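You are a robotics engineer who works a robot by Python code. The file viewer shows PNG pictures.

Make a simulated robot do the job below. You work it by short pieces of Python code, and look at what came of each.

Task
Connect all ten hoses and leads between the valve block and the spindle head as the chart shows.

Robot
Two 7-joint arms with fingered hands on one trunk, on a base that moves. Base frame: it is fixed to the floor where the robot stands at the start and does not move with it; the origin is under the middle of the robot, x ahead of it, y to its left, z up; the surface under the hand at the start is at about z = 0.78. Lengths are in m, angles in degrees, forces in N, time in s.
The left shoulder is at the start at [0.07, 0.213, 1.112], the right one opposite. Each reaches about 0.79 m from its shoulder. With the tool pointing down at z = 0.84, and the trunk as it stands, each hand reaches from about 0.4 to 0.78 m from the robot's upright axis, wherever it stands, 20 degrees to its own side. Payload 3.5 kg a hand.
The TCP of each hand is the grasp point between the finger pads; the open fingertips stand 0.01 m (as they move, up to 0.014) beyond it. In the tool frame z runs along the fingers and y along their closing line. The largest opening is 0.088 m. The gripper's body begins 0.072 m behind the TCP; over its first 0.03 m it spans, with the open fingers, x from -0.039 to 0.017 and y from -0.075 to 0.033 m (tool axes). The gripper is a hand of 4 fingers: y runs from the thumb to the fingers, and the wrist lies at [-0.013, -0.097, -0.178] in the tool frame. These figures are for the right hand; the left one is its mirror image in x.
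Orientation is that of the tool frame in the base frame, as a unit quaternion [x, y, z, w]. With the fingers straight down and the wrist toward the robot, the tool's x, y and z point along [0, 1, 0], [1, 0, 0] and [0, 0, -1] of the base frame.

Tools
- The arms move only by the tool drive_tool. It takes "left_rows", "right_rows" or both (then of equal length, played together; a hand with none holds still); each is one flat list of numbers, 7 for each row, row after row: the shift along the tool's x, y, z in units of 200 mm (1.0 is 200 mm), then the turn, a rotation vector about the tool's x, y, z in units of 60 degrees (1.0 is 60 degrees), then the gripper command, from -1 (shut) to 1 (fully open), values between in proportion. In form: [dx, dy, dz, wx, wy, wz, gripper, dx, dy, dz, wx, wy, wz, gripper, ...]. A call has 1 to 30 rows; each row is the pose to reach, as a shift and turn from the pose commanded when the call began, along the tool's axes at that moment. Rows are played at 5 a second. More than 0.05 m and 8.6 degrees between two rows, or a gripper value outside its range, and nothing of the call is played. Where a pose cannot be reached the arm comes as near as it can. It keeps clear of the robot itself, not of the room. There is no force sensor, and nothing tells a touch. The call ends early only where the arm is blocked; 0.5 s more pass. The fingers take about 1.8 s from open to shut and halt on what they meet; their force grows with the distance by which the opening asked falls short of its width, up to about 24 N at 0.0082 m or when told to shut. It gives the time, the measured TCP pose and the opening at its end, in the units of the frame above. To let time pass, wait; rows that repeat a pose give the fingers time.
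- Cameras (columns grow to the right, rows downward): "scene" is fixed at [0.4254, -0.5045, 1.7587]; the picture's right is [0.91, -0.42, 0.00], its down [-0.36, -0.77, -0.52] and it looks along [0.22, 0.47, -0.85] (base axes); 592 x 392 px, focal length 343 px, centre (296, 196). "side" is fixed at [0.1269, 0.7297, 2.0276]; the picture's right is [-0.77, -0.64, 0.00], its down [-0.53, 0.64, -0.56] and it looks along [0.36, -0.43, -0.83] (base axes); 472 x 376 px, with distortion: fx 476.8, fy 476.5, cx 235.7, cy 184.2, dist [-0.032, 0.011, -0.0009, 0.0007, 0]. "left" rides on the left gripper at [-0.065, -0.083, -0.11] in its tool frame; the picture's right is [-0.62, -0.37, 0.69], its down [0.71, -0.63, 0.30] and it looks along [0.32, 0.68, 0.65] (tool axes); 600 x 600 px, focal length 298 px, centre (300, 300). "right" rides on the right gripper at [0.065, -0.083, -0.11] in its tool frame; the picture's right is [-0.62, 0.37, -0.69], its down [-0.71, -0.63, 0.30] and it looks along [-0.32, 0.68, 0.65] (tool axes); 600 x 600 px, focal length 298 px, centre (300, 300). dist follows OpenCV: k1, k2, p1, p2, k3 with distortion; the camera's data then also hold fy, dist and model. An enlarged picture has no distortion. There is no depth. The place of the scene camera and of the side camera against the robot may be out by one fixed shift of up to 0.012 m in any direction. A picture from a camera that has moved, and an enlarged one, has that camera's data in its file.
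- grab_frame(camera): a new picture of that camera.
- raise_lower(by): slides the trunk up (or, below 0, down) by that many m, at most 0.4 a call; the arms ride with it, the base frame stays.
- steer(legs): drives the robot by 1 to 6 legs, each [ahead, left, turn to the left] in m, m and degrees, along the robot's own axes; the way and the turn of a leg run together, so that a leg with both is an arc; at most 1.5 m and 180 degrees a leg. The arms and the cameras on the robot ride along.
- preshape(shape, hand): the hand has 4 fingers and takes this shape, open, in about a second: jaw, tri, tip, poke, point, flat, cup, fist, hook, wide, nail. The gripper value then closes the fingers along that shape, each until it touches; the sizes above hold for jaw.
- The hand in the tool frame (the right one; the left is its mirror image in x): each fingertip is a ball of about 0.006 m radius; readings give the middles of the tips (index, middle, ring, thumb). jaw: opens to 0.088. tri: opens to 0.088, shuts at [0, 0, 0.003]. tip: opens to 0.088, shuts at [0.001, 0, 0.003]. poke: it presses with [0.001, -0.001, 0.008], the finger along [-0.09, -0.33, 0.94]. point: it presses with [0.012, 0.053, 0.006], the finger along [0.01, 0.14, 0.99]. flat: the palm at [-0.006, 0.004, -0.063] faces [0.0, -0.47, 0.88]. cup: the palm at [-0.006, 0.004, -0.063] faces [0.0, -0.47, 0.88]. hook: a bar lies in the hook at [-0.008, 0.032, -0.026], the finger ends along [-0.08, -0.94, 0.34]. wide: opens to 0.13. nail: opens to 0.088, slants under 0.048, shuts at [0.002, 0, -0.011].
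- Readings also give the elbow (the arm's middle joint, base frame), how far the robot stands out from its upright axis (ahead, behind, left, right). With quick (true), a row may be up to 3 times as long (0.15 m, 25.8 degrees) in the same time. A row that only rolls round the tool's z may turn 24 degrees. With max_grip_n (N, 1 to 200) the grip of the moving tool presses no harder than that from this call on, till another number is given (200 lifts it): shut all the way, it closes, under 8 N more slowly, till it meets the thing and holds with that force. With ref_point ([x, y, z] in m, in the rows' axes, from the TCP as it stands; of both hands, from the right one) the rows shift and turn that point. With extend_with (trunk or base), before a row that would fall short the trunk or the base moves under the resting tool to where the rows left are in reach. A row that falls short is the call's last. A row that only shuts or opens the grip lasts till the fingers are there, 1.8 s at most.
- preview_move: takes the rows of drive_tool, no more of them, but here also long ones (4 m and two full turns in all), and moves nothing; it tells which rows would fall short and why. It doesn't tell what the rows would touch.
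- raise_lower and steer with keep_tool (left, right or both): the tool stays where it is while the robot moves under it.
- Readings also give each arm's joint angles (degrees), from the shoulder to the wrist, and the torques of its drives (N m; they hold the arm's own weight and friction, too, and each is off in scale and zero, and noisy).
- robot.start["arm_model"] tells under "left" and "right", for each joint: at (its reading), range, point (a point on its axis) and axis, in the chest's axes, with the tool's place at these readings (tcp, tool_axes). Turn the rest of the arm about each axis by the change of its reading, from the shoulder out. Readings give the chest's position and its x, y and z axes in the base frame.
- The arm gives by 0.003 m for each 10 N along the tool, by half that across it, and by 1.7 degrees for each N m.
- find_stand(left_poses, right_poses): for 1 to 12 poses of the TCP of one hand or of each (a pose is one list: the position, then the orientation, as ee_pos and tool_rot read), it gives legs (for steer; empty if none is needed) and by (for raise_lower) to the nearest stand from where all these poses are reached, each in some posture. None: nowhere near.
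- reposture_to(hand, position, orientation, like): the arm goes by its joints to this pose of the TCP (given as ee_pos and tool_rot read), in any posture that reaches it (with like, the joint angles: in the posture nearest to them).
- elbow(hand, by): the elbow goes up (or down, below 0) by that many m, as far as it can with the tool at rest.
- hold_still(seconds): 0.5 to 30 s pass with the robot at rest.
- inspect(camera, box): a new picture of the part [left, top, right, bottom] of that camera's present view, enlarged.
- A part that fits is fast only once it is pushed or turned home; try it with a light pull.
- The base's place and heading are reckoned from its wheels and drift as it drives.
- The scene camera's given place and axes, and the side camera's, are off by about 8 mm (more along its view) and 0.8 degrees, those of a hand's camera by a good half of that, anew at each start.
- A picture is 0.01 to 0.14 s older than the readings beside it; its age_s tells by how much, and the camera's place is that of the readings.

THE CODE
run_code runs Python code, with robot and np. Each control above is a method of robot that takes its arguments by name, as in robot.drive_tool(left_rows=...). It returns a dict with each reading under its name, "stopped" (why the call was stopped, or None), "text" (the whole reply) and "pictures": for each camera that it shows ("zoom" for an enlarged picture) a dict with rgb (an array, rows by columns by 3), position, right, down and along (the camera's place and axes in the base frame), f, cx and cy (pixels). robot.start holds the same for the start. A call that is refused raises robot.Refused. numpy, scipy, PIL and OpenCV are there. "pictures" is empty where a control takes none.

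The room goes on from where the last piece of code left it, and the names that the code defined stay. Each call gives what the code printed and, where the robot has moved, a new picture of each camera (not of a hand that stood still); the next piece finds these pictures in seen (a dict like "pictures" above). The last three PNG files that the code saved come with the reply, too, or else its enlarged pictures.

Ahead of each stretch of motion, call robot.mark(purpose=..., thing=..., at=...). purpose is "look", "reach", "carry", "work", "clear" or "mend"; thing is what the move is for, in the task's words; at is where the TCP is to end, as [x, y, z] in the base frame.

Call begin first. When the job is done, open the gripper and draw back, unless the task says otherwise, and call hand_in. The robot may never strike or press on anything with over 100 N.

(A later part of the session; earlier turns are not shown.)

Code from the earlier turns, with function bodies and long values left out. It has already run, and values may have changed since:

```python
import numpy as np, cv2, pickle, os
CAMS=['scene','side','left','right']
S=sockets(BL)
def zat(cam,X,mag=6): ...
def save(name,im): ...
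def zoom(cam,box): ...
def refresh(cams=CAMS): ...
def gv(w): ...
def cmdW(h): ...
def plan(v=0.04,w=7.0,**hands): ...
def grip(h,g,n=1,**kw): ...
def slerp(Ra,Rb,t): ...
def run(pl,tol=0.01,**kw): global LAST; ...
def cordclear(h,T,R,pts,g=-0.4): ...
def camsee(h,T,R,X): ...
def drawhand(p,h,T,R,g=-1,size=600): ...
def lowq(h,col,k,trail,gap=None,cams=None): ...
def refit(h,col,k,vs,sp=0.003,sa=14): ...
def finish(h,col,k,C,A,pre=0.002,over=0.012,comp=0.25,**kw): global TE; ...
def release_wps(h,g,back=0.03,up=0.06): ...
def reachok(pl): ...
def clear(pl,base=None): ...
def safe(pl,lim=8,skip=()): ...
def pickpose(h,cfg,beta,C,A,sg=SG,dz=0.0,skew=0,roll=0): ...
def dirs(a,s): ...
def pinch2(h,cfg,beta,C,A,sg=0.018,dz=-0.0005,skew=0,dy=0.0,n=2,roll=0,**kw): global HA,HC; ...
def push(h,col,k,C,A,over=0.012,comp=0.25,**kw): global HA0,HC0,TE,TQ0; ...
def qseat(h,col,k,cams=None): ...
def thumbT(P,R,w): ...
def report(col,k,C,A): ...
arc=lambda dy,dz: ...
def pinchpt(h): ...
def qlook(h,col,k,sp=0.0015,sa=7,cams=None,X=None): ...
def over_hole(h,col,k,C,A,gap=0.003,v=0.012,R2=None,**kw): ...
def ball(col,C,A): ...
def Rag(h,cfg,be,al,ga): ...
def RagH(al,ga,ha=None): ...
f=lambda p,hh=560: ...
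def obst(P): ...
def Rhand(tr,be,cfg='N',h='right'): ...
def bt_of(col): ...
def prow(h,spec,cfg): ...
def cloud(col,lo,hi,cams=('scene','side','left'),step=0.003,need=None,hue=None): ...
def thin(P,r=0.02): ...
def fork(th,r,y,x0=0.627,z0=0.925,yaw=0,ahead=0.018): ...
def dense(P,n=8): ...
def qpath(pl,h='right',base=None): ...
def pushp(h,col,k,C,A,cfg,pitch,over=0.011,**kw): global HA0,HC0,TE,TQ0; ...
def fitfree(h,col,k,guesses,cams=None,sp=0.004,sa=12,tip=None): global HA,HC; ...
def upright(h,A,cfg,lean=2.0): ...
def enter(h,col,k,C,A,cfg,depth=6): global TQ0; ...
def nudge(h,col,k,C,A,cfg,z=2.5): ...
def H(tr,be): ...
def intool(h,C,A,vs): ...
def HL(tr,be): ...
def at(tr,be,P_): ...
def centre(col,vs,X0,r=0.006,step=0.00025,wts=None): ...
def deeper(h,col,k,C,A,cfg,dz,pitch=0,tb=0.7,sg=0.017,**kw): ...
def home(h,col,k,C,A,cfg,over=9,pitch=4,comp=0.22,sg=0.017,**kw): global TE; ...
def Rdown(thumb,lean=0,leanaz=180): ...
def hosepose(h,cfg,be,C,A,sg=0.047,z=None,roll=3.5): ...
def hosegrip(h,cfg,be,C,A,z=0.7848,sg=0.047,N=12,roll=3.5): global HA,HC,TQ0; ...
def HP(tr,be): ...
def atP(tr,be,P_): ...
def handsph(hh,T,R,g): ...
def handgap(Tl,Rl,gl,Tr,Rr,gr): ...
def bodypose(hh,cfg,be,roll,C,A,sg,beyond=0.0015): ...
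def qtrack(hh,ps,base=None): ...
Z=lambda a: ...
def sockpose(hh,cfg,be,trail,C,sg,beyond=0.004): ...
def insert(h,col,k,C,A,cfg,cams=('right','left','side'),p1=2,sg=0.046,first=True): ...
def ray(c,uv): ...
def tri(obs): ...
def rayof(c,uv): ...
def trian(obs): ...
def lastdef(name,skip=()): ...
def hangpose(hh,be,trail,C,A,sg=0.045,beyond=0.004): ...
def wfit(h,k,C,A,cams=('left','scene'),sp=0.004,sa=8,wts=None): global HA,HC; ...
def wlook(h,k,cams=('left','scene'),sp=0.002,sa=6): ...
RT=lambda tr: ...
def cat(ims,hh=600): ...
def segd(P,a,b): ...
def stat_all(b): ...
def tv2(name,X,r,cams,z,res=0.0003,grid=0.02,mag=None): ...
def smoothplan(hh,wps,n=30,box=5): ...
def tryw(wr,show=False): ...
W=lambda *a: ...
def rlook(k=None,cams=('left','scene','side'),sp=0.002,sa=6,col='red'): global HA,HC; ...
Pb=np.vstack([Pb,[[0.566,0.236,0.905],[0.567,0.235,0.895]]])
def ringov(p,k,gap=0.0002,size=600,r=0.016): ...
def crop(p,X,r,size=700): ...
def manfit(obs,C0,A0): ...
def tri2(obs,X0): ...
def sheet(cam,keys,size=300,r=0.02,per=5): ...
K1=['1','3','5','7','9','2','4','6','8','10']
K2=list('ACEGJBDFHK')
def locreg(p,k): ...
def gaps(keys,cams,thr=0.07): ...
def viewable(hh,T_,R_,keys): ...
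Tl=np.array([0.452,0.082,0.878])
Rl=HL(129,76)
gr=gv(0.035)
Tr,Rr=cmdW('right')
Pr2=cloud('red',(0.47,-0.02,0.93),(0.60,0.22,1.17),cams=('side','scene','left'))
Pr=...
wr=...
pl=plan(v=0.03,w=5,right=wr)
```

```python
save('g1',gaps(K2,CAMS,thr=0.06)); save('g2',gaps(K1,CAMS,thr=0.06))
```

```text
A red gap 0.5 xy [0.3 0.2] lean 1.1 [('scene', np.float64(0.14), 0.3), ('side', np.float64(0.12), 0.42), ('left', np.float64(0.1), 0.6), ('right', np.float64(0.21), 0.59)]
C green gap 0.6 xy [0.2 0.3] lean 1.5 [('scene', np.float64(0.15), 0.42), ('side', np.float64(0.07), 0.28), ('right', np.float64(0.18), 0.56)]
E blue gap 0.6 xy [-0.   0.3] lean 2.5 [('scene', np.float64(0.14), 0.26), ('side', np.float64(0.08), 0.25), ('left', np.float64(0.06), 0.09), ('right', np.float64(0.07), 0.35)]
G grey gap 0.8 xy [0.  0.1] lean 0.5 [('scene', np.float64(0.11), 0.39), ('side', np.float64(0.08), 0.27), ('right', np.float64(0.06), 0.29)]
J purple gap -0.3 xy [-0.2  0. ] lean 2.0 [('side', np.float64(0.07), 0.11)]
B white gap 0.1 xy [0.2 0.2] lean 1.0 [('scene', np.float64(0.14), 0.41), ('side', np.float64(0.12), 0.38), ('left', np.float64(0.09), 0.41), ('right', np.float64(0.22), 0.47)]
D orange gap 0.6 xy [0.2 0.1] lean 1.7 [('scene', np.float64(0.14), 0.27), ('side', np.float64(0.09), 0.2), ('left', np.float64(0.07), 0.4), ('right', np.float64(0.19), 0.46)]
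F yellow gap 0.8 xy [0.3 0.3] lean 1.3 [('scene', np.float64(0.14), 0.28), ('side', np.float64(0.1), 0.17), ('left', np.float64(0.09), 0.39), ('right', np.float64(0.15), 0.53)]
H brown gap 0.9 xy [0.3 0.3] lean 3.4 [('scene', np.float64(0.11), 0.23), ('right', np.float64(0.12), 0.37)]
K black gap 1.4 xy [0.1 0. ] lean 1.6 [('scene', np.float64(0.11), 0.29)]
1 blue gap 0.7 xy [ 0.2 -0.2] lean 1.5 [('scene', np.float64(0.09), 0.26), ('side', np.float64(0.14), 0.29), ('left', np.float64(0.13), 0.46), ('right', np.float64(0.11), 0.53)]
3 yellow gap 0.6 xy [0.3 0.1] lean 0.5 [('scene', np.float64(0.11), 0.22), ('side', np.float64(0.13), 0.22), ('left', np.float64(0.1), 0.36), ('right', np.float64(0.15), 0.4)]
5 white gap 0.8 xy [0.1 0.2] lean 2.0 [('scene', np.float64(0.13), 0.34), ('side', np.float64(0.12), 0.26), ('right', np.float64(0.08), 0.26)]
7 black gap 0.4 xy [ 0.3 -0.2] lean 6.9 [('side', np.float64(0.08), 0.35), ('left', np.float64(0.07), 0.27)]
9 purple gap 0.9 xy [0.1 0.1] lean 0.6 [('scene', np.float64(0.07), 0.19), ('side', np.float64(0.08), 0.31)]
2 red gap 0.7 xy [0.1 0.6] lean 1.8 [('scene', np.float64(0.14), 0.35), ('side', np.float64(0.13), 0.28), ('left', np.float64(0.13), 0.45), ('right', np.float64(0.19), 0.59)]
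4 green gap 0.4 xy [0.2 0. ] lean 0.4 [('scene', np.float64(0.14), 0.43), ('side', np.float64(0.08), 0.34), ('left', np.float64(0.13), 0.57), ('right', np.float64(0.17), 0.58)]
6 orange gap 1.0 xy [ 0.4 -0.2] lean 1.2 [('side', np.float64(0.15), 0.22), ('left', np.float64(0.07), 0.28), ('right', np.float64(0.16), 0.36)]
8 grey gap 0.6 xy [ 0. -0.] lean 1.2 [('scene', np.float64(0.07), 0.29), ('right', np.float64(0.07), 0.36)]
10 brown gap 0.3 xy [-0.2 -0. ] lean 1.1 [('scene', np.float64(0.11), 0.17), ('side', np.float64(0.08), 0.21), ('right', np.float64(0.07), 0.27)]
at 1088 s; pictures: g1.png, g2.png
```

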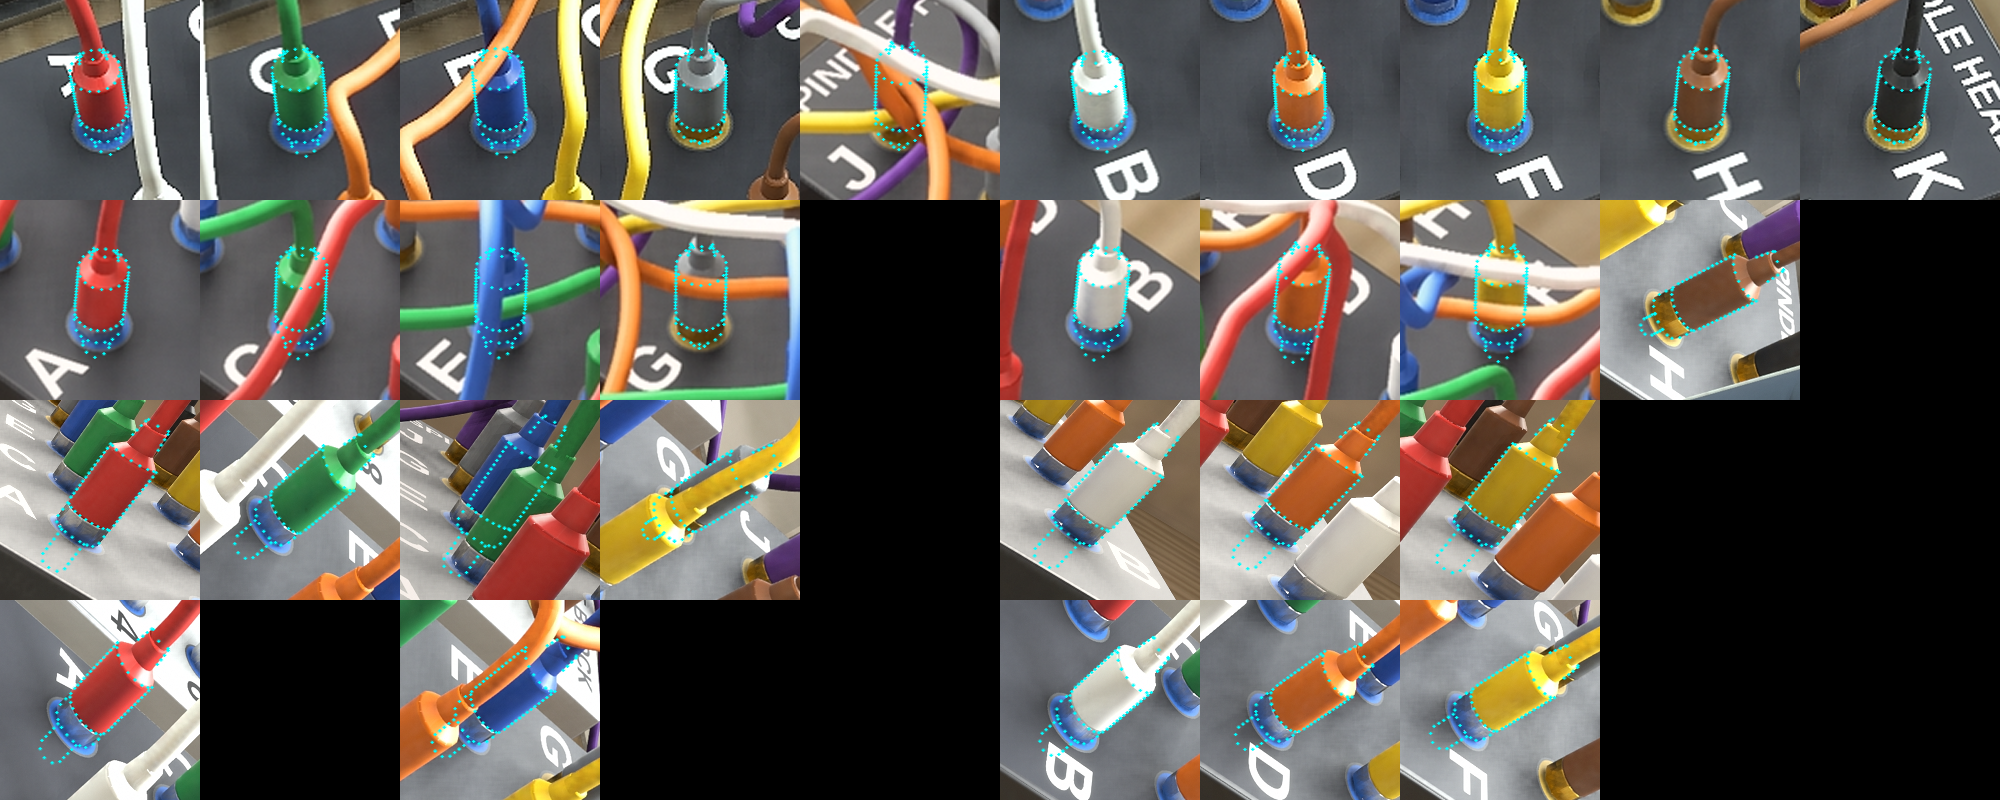

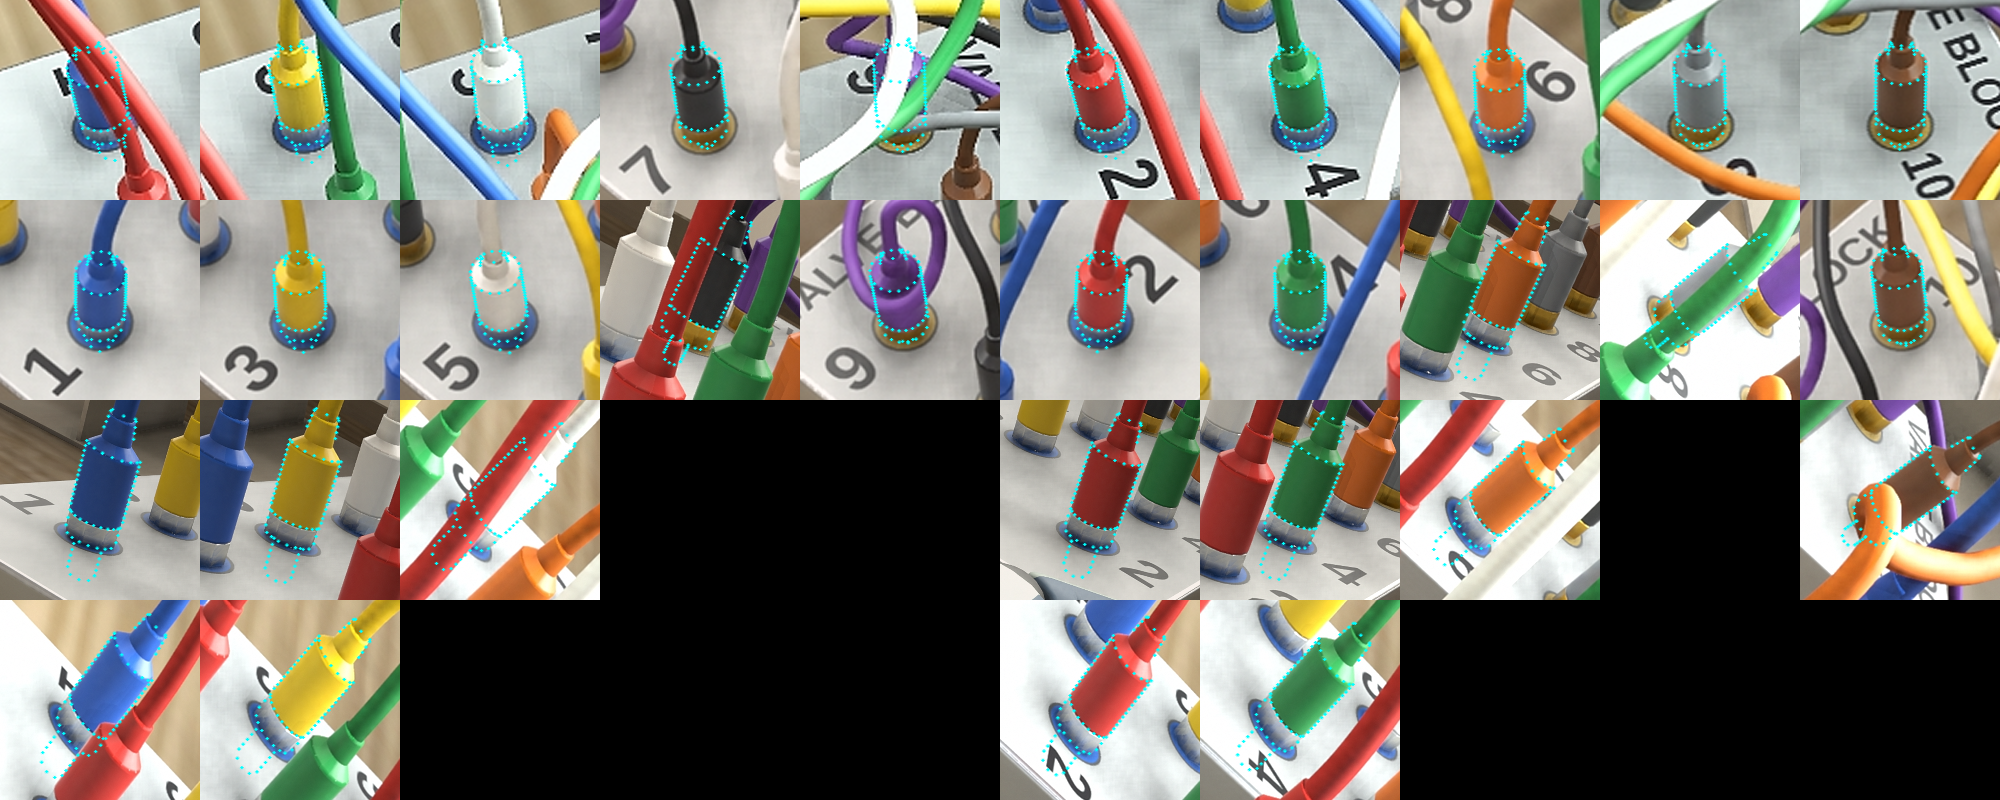

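```python
a=zat('right',(S['J']+S['K']+S['H'])/3+[0,0,0.012],6)['rgb']; b=zat('left',(S['G']+S['H'])/2+[0,0,0.012],6)['rgb']; c=zat('left',(S['6']+S['9'])/2+[0,0,0.012],6)['rgb']
save('v1',np.hstack([a,b,c]))
save('v2',cat([zoom('side',[0,40,165,205])['rgb'],zoom('scene',[210,95,365,240])['rgb']],760))
save('v3',cat([zoom('side',[150,100,320,255])['rgb']],760))
```

```text
at 1088 s; pictures: v1.png, v3.png
```

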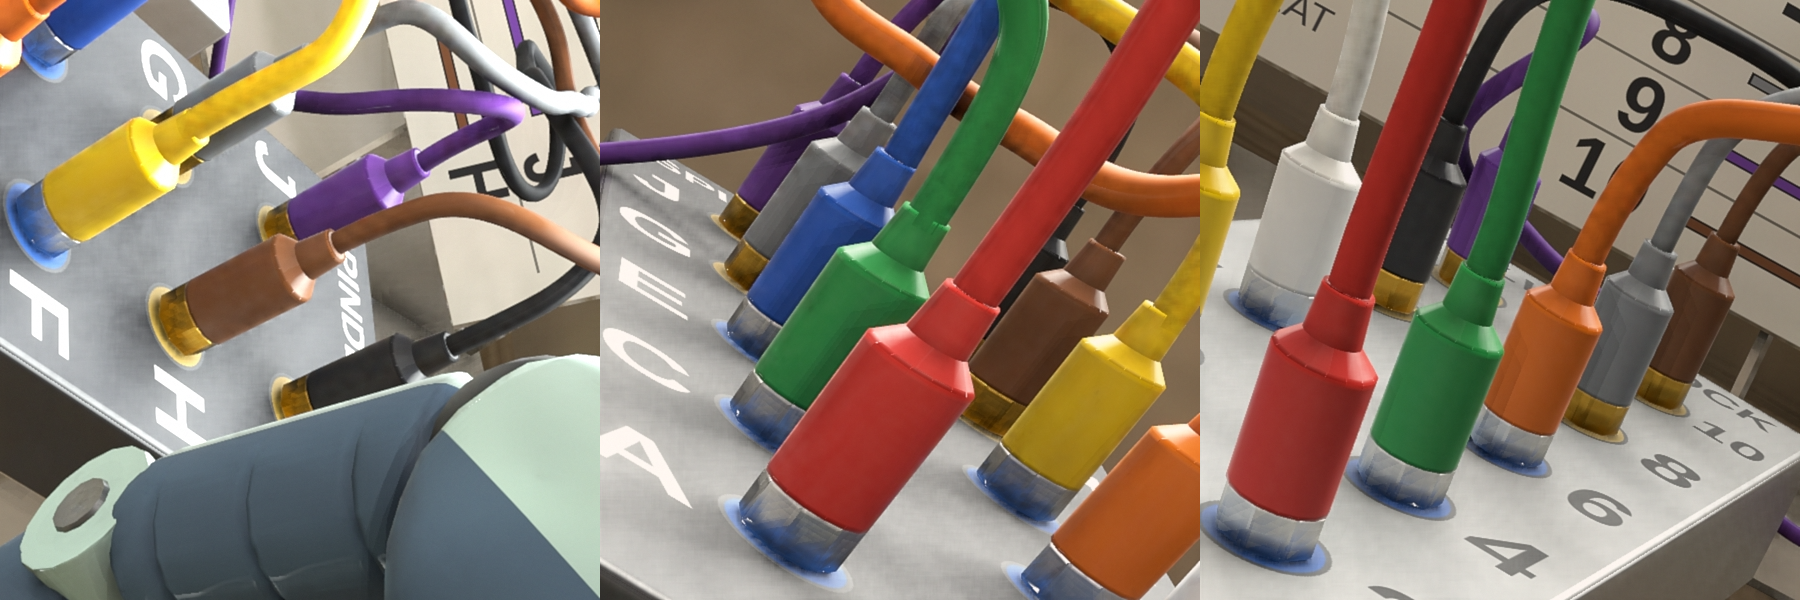

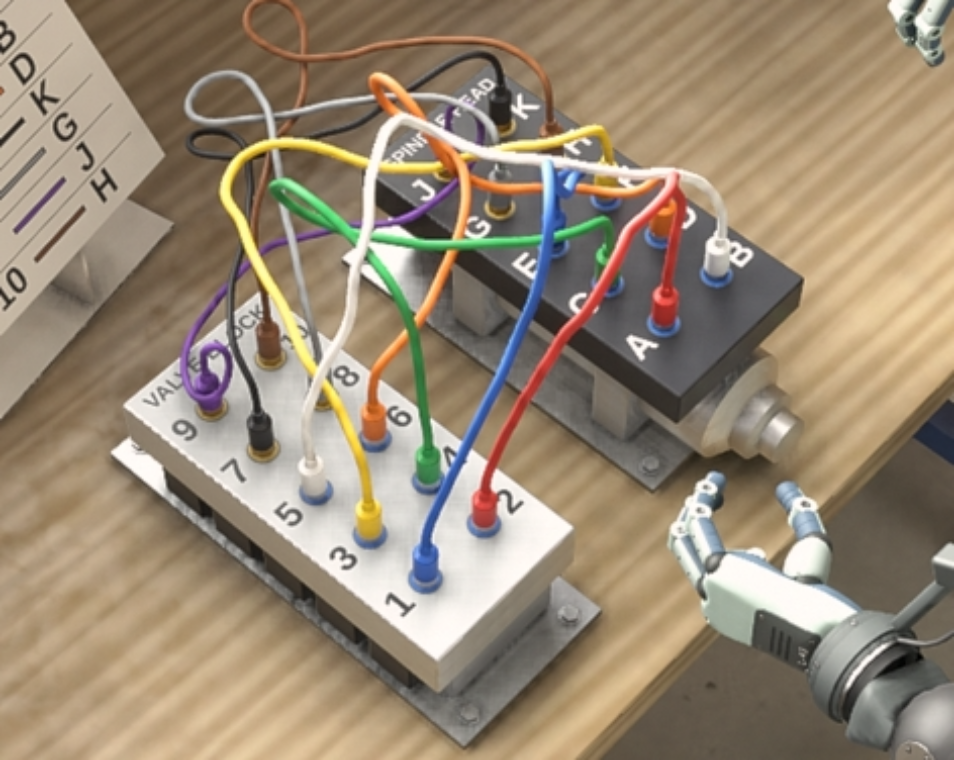

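```python
wl=[(np.array([0.43,0.17,0.915]),HL(116,76),0.2),(np.array([0.40,0.33,0.98]),HL(95,72),1.0)]
wr=[(np.array([0.47,-0.28,1.0]),Rdown(240,5),1.0)]
pl=plan(v=0.035,w=6,left=wl,right=wr)
Pr=np.vstack([cloud('red',(0.44,-0.02,0.93),(0.60,0.22,1.17),cams=('side','scene'))])
print([cordclear('left',T_,R_,Pr,g_) for T_,R_,g_ in pl['left']])
if safe(pl,lim=15):
    robot.mark(purpose='clear',thing='valve block and spindle head',at=[0.40,0.33,0.98]); run(pl)
refresh()
```

```text
[{}, {}, {}, {}, {}, {}, {}, {}, {}]
left 9 rows; margin (6, 1) err 0.0000 end q [ 41. 109. 105. 105. -21. -47. -17.] {}
right 9 rows; margin (31, 8) err 0.0000 end q [132.  65.  63. 112.  53. -23. -93.] {}
left t=1091.3 at [0.3988 0.3299 0.9812] off [-1.2 -0.1  1.2] 0.4 deg open 0.0825 q [ 25. 111. 113. 104. -33. -46. -12.] cz 1.104
right t=1091.3 at [ 0.4698 -0.2809  1.0013] off [-0.2 -0.9  1.3] 0.2 deg open 0.0859 q [125.  67.  74. 112.  58. -22. -94.] cz 1.104
at 1091 s; pictures: scene, right, left, side, 3779_zoom.png, 3780_zoom.png
```

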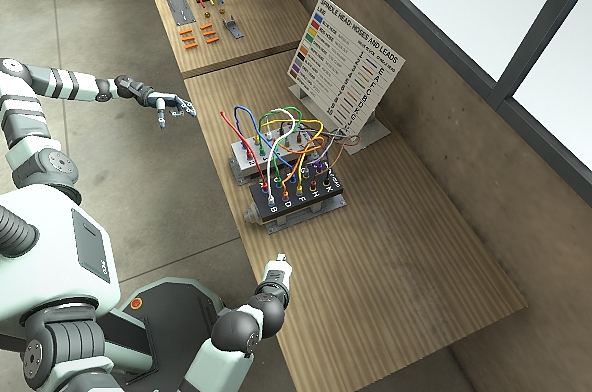

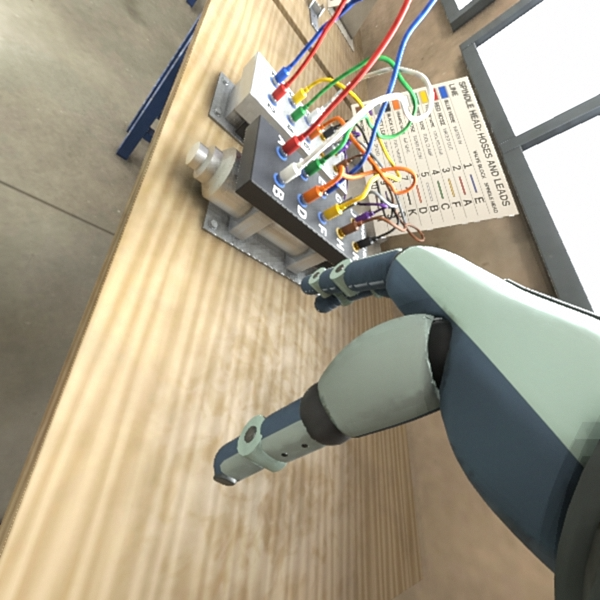

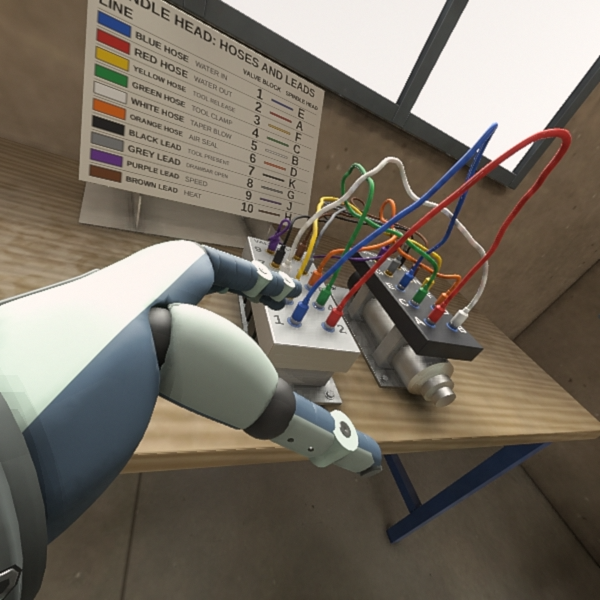

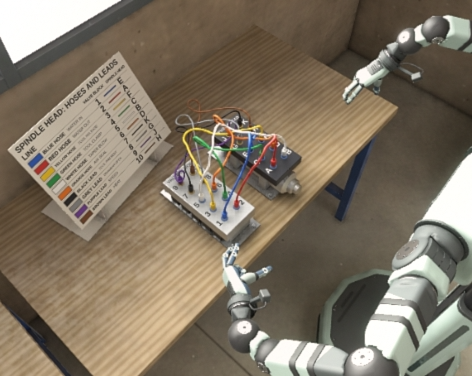

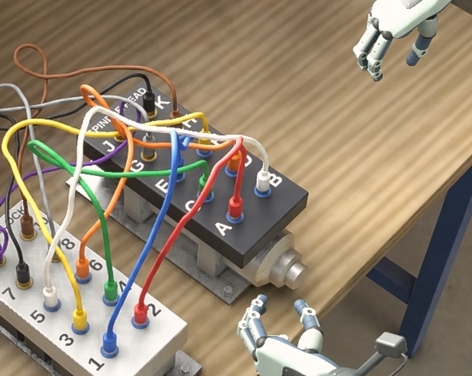

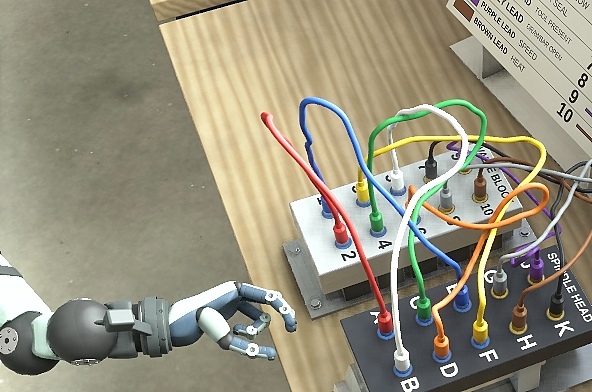

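```python
a=zoom('scene',[280,0,410,130])['rgb']; b=zoom('scene',[212,98,368,232])['rgb']
save('z1',cat([a,b],760)); save('z2',sheet('scene',K1+K2,size=240))
```

```text
at 1091 s; pictures: z2.png
```

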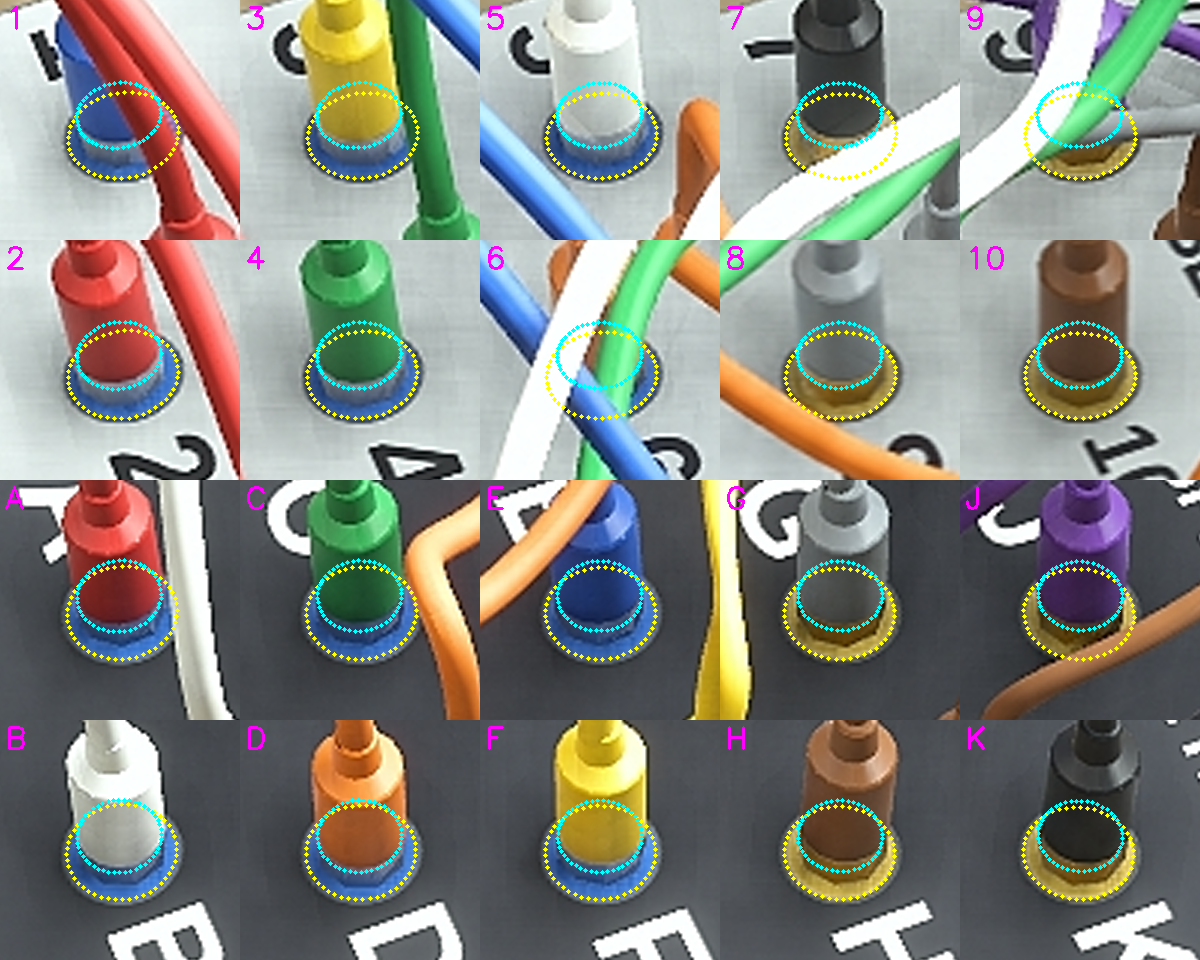

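Request:
hand_in()

```text
Handed in.
```

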